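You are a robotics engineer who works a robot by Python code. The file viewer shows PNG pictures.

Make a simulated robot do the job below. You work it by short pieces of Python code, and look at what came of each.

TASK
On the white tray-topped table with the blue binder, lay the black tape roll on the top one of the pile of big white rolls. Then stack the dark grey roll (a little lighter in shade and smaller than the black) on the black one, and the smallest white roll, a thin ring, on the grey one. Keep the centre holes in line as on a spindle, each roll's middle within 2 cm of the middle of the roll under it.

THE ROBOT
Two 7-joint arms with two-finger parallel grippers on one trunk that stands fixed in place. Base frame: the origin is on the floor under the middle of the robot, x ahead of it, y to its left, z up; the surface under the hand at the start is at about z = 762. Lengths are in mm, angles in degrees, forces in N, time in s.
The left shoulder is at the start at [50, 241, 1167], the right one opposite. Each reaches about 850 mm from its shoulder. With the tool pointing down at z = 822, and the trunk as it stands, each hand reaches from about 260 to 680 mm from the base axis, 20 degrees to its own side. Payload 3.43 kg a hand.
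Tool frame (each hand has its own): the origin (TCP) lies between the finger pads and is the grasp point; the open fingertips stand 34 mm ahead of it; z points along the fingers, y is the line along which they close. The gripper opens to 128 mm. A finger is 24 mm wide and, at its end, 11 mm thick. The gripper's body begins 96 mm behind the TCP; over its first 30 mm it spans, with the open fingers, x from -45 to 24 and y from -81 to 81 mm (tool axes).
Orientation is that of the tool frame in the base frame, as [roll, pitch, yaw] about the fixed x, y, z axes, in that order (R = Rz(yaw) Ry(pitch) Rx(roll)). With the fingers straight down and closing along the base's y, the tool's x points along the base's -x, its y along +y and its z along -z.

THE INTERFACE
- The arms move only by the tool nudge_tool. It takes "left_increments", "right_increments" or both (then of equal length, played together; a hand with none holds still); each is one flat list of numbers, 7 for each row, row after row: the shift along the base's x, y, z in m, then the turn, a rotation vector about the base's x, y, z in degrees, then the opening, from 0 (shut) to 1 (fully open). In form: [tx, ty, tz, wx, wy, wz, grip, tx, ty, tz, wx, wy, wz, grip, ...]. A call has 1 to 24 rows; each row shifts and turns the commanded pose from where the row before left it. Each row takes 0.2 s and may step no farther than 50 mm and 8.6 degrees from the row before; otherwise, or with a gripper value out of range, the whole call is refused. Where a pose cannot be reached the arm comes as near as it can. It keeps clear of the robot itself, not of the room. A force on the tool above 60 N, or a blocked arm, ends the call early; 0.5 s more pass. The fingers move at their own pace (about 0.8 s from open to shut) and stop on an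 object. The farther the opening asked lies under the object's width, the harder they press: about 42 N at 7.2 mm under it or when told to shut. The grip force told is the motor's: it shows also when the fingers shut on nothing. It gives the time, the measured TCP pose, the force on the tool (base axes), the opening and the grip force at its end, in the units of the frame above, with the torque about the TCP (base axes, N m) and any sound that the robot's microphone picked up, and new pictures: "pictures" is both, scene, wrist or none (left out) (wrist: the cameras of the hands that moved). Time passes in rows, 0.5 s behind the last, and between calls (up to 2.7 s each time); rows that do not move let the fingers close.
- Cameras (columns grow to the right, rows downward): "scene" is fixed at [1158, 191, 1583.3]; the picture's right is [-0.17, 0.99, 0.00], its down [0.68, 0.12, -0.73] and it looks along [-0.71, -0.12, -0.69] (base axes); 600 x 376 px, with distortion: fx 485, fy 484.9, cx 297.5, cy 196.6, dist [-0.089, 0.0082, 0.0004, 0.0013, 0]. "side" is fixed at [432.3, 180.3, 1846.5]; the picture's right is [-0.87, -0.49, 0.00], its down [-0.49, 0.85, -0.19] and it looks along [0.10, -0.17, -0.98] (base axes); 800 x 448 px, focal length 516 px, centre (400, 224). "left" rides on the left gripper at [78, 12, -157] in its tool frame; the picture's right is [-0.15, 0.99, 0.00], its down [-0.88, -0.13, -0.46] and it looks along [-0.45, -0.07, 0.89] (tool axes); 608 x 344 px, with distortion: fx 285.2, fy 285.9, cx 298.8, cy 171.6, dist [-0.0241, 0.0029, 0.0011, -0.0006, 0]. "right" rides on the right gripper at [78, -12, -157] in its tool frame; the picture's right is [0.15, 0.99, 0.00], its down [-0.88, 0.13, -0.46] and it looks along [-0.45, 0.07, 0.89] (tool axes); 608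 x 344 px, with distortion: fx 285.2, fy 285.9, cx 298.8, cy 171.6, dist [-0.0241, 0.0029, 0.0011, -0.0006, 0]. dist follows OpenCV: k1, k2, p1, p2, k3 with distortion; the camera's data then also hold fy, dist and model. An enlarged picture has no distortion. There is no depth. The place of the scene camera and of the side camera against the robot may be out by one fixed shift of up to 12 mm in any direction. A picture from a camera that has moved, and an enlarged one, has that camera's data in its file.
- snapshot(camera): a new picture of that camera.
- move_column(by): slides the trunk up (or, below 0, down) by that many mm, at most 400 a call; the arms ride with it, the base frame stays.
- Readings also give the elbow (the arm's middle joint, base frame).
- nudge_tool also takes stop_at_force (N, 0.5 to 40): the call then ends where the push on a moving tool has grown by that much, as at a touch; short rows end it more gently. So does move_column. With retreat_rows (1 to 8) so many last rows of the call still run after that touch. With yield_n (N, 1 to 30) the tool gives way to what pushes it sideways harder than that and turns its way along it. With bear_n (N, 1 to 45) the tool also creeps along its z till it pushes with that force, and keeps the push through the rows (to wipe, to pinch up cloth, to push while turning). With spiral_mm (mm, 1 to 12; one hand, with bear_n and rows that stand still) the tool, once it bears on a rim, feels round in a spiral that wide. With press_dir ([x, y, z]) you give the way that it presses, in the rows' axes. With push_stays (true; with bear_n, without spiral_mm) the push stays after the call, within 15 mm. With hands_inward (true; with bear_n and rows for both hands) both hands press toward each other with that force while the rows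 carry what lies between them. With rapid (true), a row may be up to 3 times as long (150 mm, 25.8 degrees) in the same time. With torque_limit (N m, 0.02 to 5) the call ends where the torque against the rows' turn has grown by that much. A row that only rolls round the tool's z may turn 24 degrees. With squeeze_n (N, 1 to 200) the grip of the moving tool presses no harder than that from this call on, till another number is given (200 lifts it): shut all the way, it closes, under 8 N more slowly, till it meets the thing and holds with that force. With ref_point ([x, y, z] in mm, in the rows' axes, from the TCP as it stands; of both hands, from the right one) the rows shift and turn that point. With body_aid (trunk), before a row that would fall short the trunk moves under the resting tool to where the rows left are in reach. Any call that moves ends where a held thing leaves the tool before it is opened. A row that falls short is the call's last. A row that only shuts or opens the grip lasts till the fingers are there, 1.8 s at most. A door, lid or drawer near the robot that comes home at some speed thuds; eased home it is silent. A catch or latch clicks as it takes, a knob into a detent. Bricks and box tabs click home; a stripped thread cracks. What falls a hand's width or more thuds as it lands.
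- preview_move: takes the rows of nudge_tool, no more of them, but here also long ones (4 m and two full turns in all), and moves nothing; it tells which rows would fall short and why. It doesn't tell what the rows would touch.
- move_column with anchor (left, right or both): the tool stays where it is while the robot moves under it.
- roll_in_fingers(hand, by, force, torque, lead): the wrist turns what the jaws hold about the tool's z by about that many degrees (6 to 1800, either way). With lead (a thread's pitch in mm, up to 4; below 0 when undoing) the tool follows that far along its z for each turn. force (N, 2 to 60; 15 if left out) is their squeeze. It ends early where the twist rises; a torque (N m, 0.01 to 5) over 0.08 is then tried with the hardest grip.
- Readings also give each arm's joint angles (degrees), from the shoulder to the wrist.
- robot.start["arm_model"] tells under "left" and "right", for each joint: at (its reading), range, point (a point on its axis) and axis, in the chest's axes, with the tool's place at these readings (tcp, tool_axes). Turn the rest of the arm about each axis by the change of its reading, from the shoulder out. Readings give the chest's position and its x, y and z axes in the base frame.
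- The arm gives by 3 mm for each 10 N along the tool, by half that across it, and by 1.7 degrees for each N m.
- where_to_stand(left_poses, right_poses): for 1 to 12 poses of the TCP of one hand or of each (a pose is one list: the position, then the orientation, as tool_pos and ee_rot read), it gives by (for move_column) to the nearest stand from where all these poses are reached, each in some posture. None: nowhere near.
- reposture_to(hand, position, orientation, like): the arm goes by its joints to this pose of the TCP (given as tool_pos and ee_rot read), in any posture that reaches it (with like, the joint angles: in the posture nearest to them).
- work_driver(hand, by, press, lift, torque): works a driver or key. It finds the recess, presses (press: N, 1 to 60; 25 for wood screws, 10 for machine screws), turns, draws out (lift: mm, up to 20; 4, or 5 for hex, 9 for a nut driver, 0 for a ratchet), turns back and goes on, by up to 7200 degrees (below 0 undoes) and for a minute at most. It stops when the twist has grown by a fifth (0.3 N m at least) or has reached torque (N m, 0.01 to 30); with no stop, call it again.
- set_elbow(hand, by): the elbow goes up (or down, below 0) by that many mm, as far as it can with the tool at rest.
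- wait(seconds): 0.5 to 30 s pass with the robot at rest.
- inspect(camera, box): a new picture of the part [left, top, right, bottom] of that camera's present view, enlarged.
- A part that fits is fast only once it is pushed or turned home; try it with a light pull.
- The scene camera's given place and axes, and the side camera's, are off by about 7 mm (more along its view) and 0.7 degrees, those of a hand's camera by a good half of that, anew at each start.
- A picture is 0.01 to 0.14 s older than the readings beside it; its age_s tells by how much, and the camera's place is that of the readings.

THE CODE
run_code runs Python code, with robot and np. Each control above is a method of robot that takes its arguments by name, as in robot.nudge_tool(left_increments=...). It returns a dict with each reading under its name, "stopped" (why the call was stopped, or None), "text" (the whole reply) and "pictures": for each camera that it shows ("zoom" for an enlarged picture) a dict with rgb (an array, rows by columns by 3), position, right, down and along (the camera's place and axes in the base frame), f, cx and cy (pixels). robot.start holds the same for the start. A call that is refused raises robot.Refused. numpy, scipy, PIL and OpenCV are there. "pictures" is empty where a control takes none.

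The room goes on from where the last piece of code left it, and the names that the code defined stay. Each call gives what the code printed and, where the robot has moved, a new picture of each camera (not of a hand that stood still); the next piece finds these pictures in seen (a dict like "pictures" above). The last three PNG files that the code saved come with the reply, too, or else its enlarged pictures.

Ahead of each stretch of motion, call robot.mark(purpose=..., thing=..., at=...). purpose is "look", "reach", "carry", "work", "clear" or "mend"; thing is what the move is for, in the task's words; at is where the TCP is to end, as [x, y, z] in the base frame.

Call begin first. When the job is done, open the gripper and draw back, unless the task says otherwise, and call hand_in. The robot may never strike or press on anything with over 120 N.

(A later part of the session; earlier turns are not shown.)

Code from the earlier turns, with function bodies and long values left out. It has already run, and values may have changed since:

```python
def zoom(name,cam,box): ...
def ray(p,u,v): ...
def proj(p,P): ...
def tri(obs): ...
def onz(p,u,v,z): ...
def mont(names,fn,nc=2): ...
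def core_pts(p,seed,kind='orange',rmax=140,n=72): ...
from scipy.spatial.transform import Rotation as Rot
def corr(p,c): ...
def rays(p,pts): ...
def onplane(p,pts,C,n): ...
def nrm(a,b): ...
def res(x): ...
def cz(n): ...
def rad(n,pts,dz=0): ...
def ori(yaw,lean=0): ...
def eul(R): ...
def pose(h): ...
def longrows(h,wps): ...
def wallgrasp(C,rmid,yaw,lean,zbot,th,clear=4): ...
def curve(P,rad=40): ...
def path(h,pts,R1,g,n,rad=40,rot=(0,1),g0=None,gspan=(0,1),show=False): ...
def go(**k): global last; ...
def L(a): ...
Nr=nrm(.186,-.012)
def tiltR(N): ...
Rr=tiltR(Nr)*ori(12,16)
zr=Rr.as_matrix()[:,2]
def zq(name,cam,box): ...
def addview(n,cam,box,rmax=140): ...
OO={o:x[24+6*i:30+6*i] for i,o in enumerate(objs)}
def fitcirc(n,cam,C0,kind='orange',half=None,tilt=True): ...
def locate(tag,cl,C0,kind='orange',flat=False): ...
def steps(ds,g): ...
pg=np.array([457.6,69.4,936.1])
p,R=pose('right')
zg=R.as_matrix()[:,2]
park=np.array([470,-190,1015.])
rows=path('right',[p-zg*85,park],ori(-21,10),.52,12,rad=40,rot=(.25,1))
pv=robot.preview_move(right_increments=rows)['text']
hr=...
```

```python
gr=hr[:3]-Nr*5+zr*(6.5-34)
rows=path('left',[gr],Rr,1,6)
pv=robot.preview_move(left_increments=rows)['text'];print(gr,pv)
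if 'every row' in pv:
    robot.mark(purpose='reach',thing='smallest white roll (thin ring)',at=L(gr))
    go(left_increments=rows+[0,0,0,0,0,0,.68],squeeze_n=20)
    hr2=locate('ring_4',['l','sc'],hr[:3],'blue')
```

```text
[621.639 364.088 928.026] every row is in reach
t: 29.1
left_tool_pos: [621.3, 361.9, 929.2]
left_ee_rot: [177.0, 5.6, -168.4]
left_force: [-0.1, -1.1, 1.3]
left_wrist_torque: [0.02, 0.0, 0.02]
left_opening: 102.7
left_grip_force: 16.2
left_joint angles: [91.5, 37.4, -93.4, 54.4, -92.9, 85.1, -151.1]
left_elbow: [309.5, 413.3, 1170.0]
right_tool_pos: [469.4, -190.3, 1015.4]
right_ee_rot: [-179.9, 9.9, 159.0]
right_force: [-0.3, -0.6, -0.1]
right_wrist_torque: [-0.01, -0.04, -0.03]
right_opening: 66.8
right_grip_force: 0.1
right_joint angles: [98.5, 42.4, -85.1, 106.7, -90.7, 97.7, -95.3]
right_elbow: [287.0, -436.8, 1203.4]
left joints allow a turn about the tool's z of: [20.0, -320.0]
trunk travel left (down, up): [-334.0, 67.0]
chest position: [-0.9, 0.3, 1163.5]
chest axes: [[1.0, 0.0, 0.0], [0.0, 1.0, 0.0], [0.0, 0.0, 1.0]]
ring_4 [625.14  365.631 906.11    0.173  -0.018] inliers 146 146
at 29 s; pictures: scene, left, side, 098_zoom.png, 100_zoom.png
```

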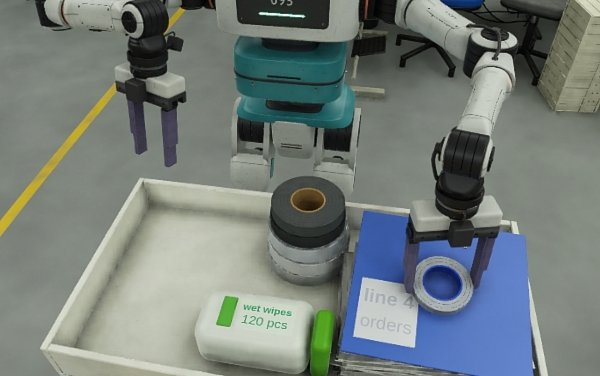

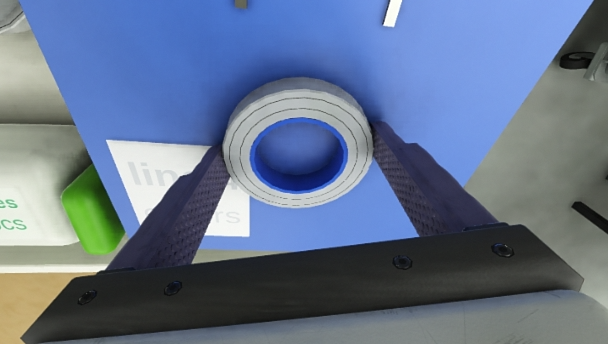

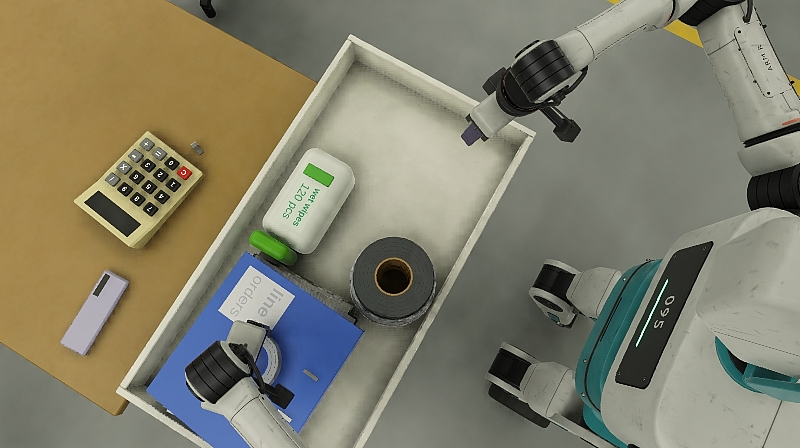

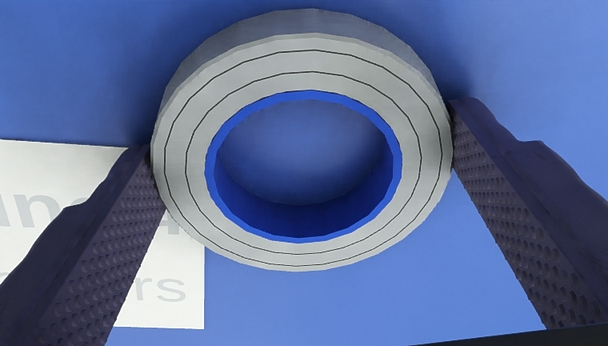

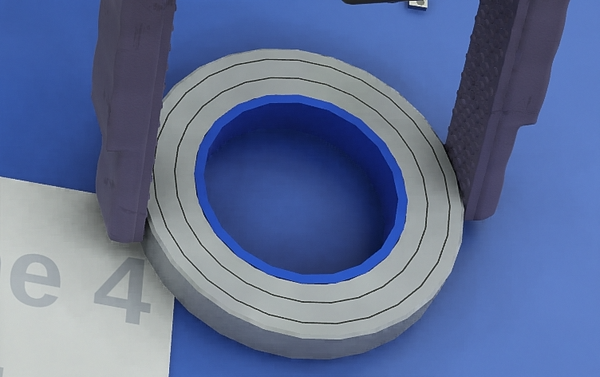

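```python
p,R=pose('left')
dR=Rot.from_euler('z',-8,degrees=True)*tiltR(nrm(.18,-.014)).inv()
pr=np.array([481.9,111.3,941.5])-dR.apply(hr2[:3]-p);Rp=dR*R
rows=path('left',[p+[0,-3,78],[pr[0],pr[1],1007],pr+[0,0,14]],Rp,.68,14,rad=60,rot=(.1,.8))
pv=robot.preview_move(left_increments=rows)['text'];print(pr,eul(Rp),pv)
if 'every row' in pv:
    robot.mark(purpose='carry',thing='smallest white roll (thin ring)',at=L(pr))
    go(left_increments=rows)
    hr3=locate('ring_h',['l','sc','sd'],[481.9,111.3,955.5],'blue')
```

```text
[473.627 109.012 963.594] [179.9204306756834, 15.424203394908126, -175.86511124698478] every row is in reach
t: 32.2
left_tool_pos: [473.6, 110.4, 976.9]
left_ee_rot: [-179.8, 15.7, -175.8]
left_force: [0.9, 0.2, -2.0]
left_wrist_torque: [-0.02, 0.0, -0.03]
left_opening: 102.6
left_grip_force: 20.1
left_joint angles: [97.8, 32.9, -91.5, 108.9, -98.3, 87.6, -99.7]
left_elbow: [317.7, 388.7, 1197.0]
right_tool_pos: [469.5, -190.3, 1015.3]
right_ee_rot: [-179.9, 9.9, 159.0]
right_force: [-0.8, -1.1, -0.8]
right_wrist_torque: [0.0, -0.04, 0.0]
right_opening: 66.8
right_grip_force: 0.1
right_joint angles: [98.6, 42.4, -85.0, 106.7, -90.7, 97.8, -95.3]
right_elbow: [287.0, -436.8, 1203.4]
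left joints allow a turn about the tool's z of: [70.0, -280.0]
trunk travel left (down, up): [-334.0, 67.0]
chest position: [-0.8, 0.3, 1163.0]
chest axes: [[1.0, 0.0, -0.0002], [0.0, 1.0, 0.0], [0.0002, 0.0, 1.0]]
ring_h [482.742 110.798 956.364   0.008   0.01 ] inliers 177 179
at 32 s; pictures: scene, left, side, 105_zoom.png, 107_zoom.png, 109_zoom.png
```

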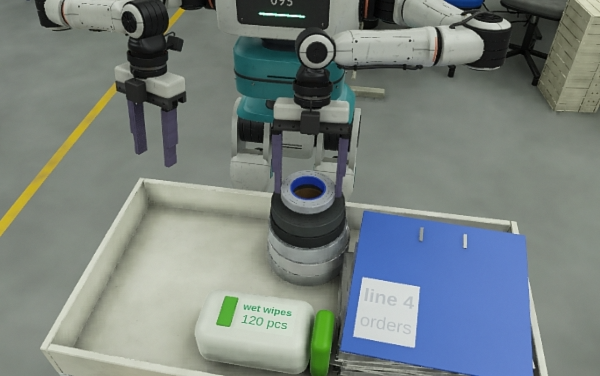

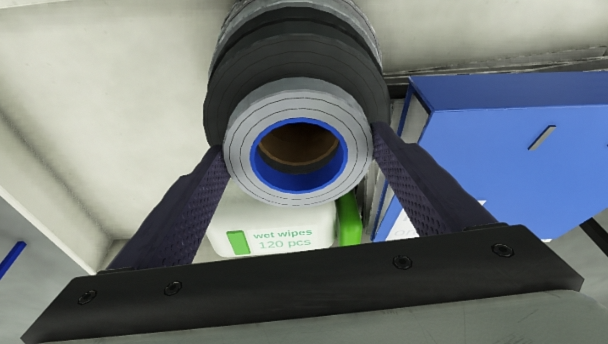

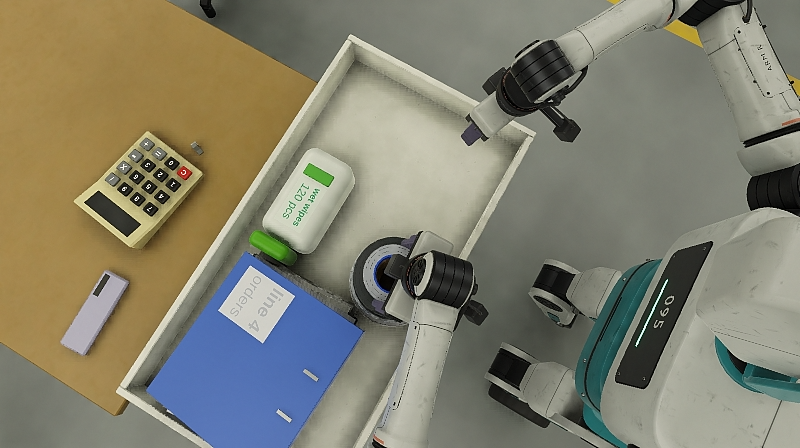

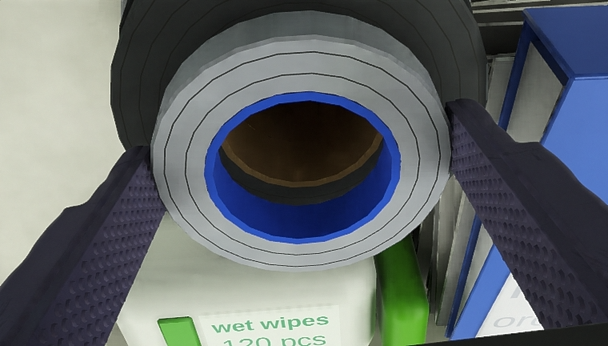

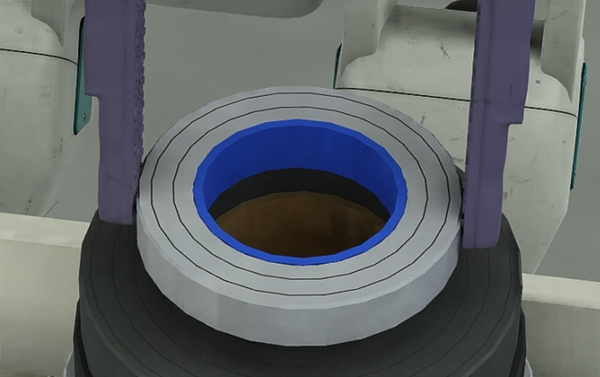

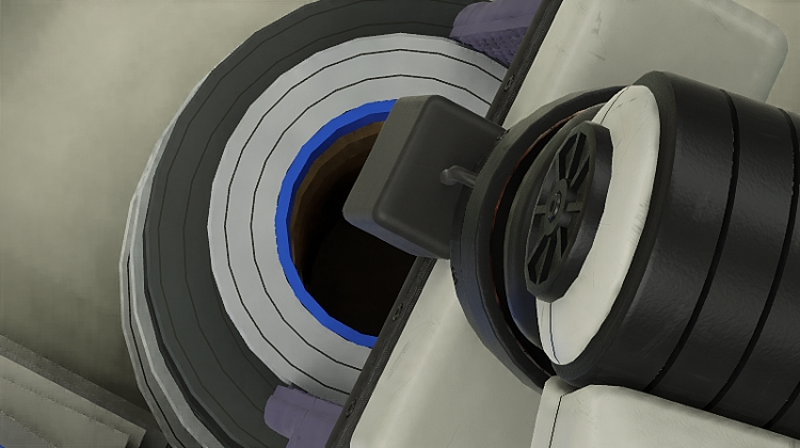

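```python
robot.mark(purpose='carry',thing='smallest white roll (thin ring)',at=L(pose('left')[0]+[-.8,.4,-14.5]))
go(left_increments=steps([[-.4,.2,-4.8],[-.4,.2,-4.5],[0,0,-3],[0,0,-2],[0,0,-2],[0,0,-1.7]],.68),stop_at_force=4)
hr4=locate('ring_h2',['l','sc','sd'],[481.9,111.3,942],'blue')
```

```text
t: 34.0
left_tool_pos: [473.7, 111.2, 963.6]
left_ee_rot: [-179.8, 15.7, -175.9]
left_force: [-0.1, -1.0, 0.6]
left_wrist_torque: [0.03, -0.02, -0.02]
left_opening: 102.6
left_grip_force: 20.3
left_joint angles: [96.5, 33.1, -92.4, 109.5, -100.0, 86.5, -99.2]
left_elbow: [317.9, 393.3, 1190.2]
right_tool_pos: [469.4, -190.4, 1015.3]
right_ee_rot: [-179.9, 9.8, 159.0]
right_force: [-0.4, 0.5, -0.4]
right_wrist_torque: [-0.02, 0.02, -0.02]
right_opening: 66.8
right_grip_force: 0.1
right_joint angles: [98.6, 42.4, -85.0, 106.7, -90.7, 97.8, -95.3]
right_elbow: [287.4, -437.7, 1200.2]
left joints allow a turn about the tool's z of: [70.0, -280.0]
trunk travel left (down, up): [-334.0, 67.0]
chest position: [-0.9, 0.2, 1163.0]
chest axes: [[1.0, 0.0, 0.0], [0.0, 1.0, 0.0001], [0.0, -0.0001, 1.0]]
stopped in row 6 (left hand): the force on the tool changed by as much as was asked; the commanded pose now lies on the row's line, as far along as the tool got
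ring_h2 [481.569 111.674 942.243   0.013  -0.   ] inliers 137 179
at 34 s; pictures: scene, left, side, 113_zoom.png, 115_zoom.png, 117_zoom.png
```

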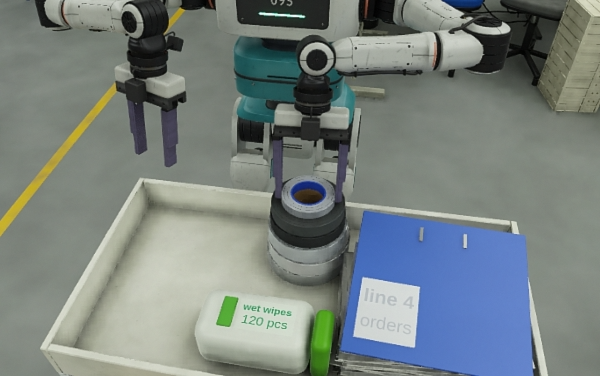

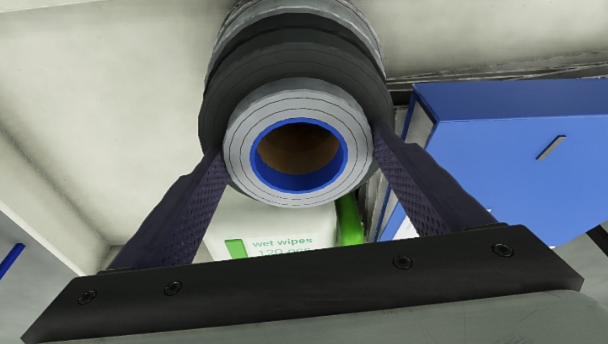

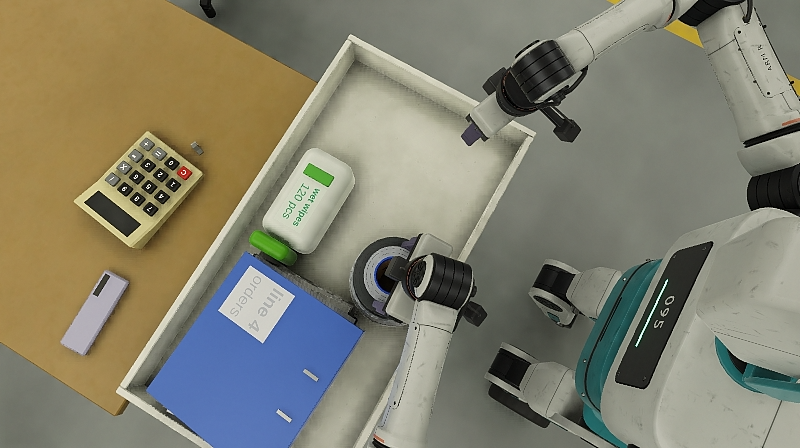

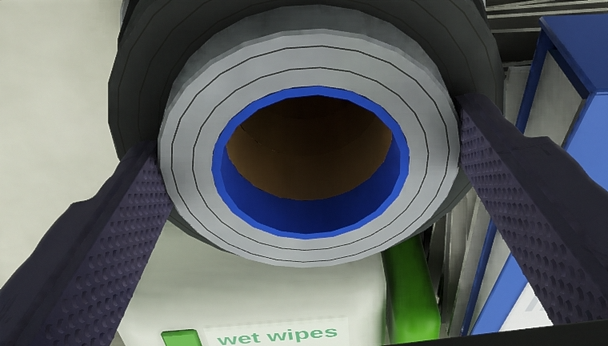

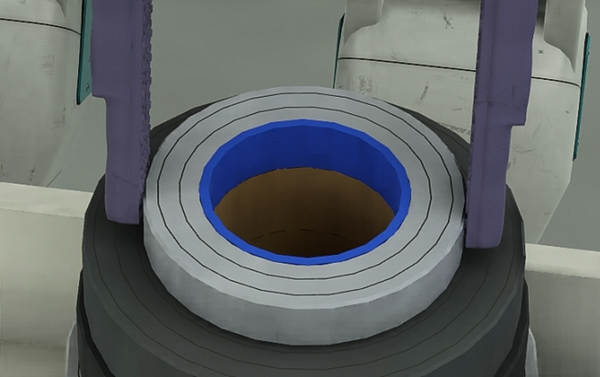

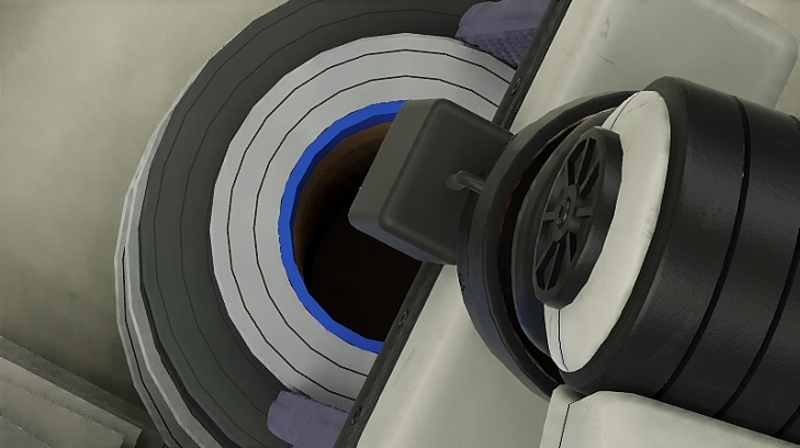

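```python
p,R=pose('left');zl=R.as_matrix()[:,2]
parkl=np.array([455,250,1085.])
rows=path('left',[p-zl*85,parkl],None,1,9,rad=45)
pv=robot.preview_move(left_increments=rows)['text'];print(pv)
if 'every row' in pv:
    robot.mark(purpose='clear',thing='smallest white roll (thin ring)',at=L(parkl))
    go(left_increments=[0,0,0,0,0,0,1]+rows)
    fr=locate('ring_p',['sc','sd'],[481.9,111.3,942],'blue')
    zoom('f1','scene',[240,165,380,295]);zoom('f2','side',[335,222,450,335])
```

```text
every row is in reach
t: 36.8
left_tool_pos: [455.4, 249.9, 1085.0]
left_ee_rot: [-179.7, 15.7, -175.9]
left_force: [-0.6, 0.4, -0.2]
left_wrist_torque: [0.0, -0.01, -0.02]
left_opening: 127.9
left_grip_force: 0.1
left_joint angles: [108.0, 55.6, -82.9, 112.3, -85.8, 98.5, -119.1]
left_elbow: [231.9, 485.8, 1223.7]
right_tool_pos: [469.4, -190.3, 1015.5]
right_ee_rot: [-179.9, 9.9, 159.0]
right_force: [0.2, -0.5, 0.6]
right_wrist_torque: [-0.02, -0.01, -0.03]
right_opening: 66.8
right_grip_force: 0.0
right_joint angles: [98.6, 42.4, -85.0, 106.6, -90.6, 97.8, -95.3]
right_elbow: [292.8, -435.4, 1201.6]
left joints allow a turn about the tool's z of: [50.0, -290.0]
trunk travel left (down, up): [-334.0, 67.0]
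chest position: [0.1, 0.3, 1162.7]
chest axes: [[1.0, 0.0, 0.0], [0.0, 1.0, 0.0], [0.0, 0.0, 1.0]]
ring_p [481.605 111.237 942.036   0.008   0.003] inliers 146 146
f1 (377, 600, 3) {'position': array([1158. ,  191. , 1583.3]), 'right': array([-0.17 ,  0.985,  0.   ]), 'down': array([ 0.678,  0.117, -0.725]), 'along': array([-0.715, -0.123, -0.689]), 'f': 1398.2, 'cx': 263.7, 'cy': 91.3, 'age_s': 0.08}
f2 (448, 800, 3) {'position': array([ 432.3,  180.3, 1846.5]), 'right': array([-0.869, -0.495,  0.   ]), 'down': array([-0.485,  0.852, -0.194]), 'along': array([ 0.096, -0.169, -0.981]), 'f': 2044.7, 'cx': 429.7, 'cy': 7.9, 'age_s': 0.048}
at 37 s; pictures: scene, left, side, f1.png, f2.png
```

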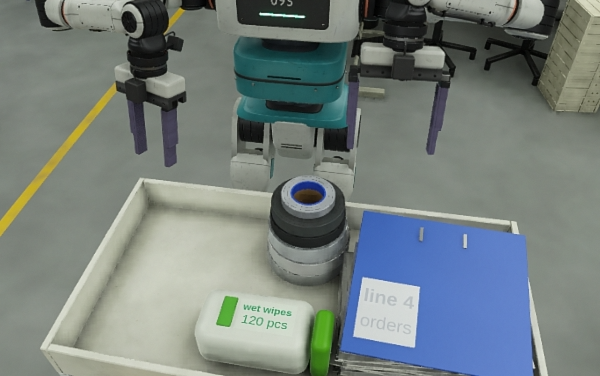

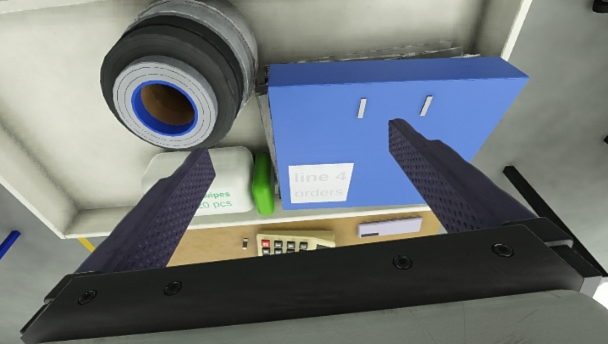

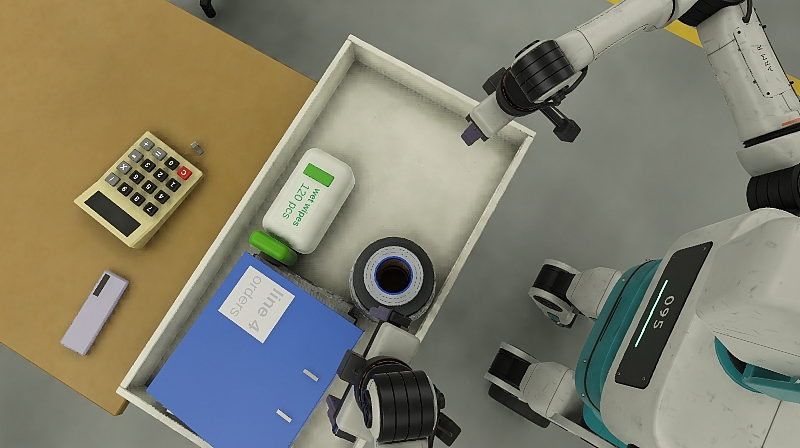

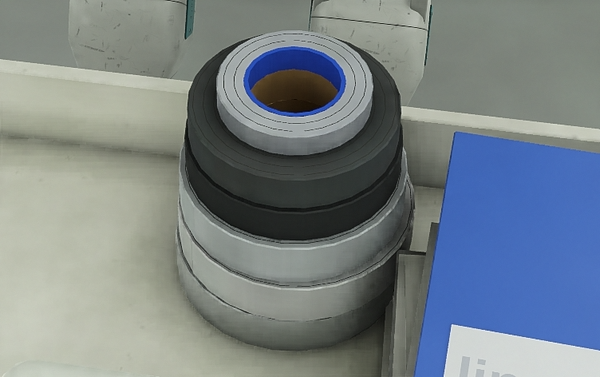

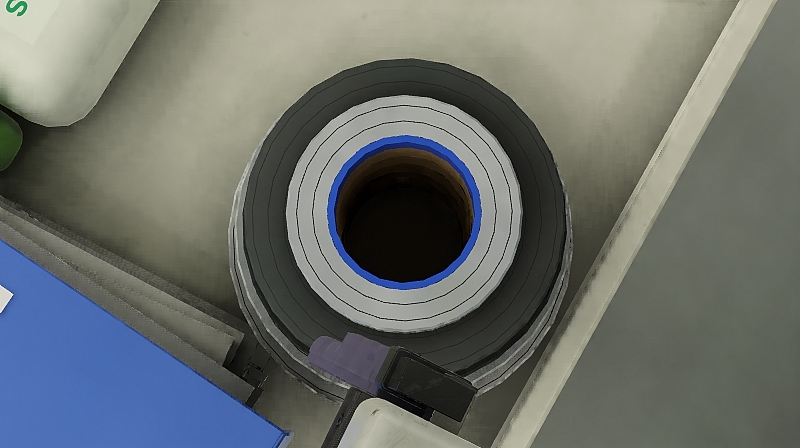

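Request:
hand_in()

```text
Handed in.
```

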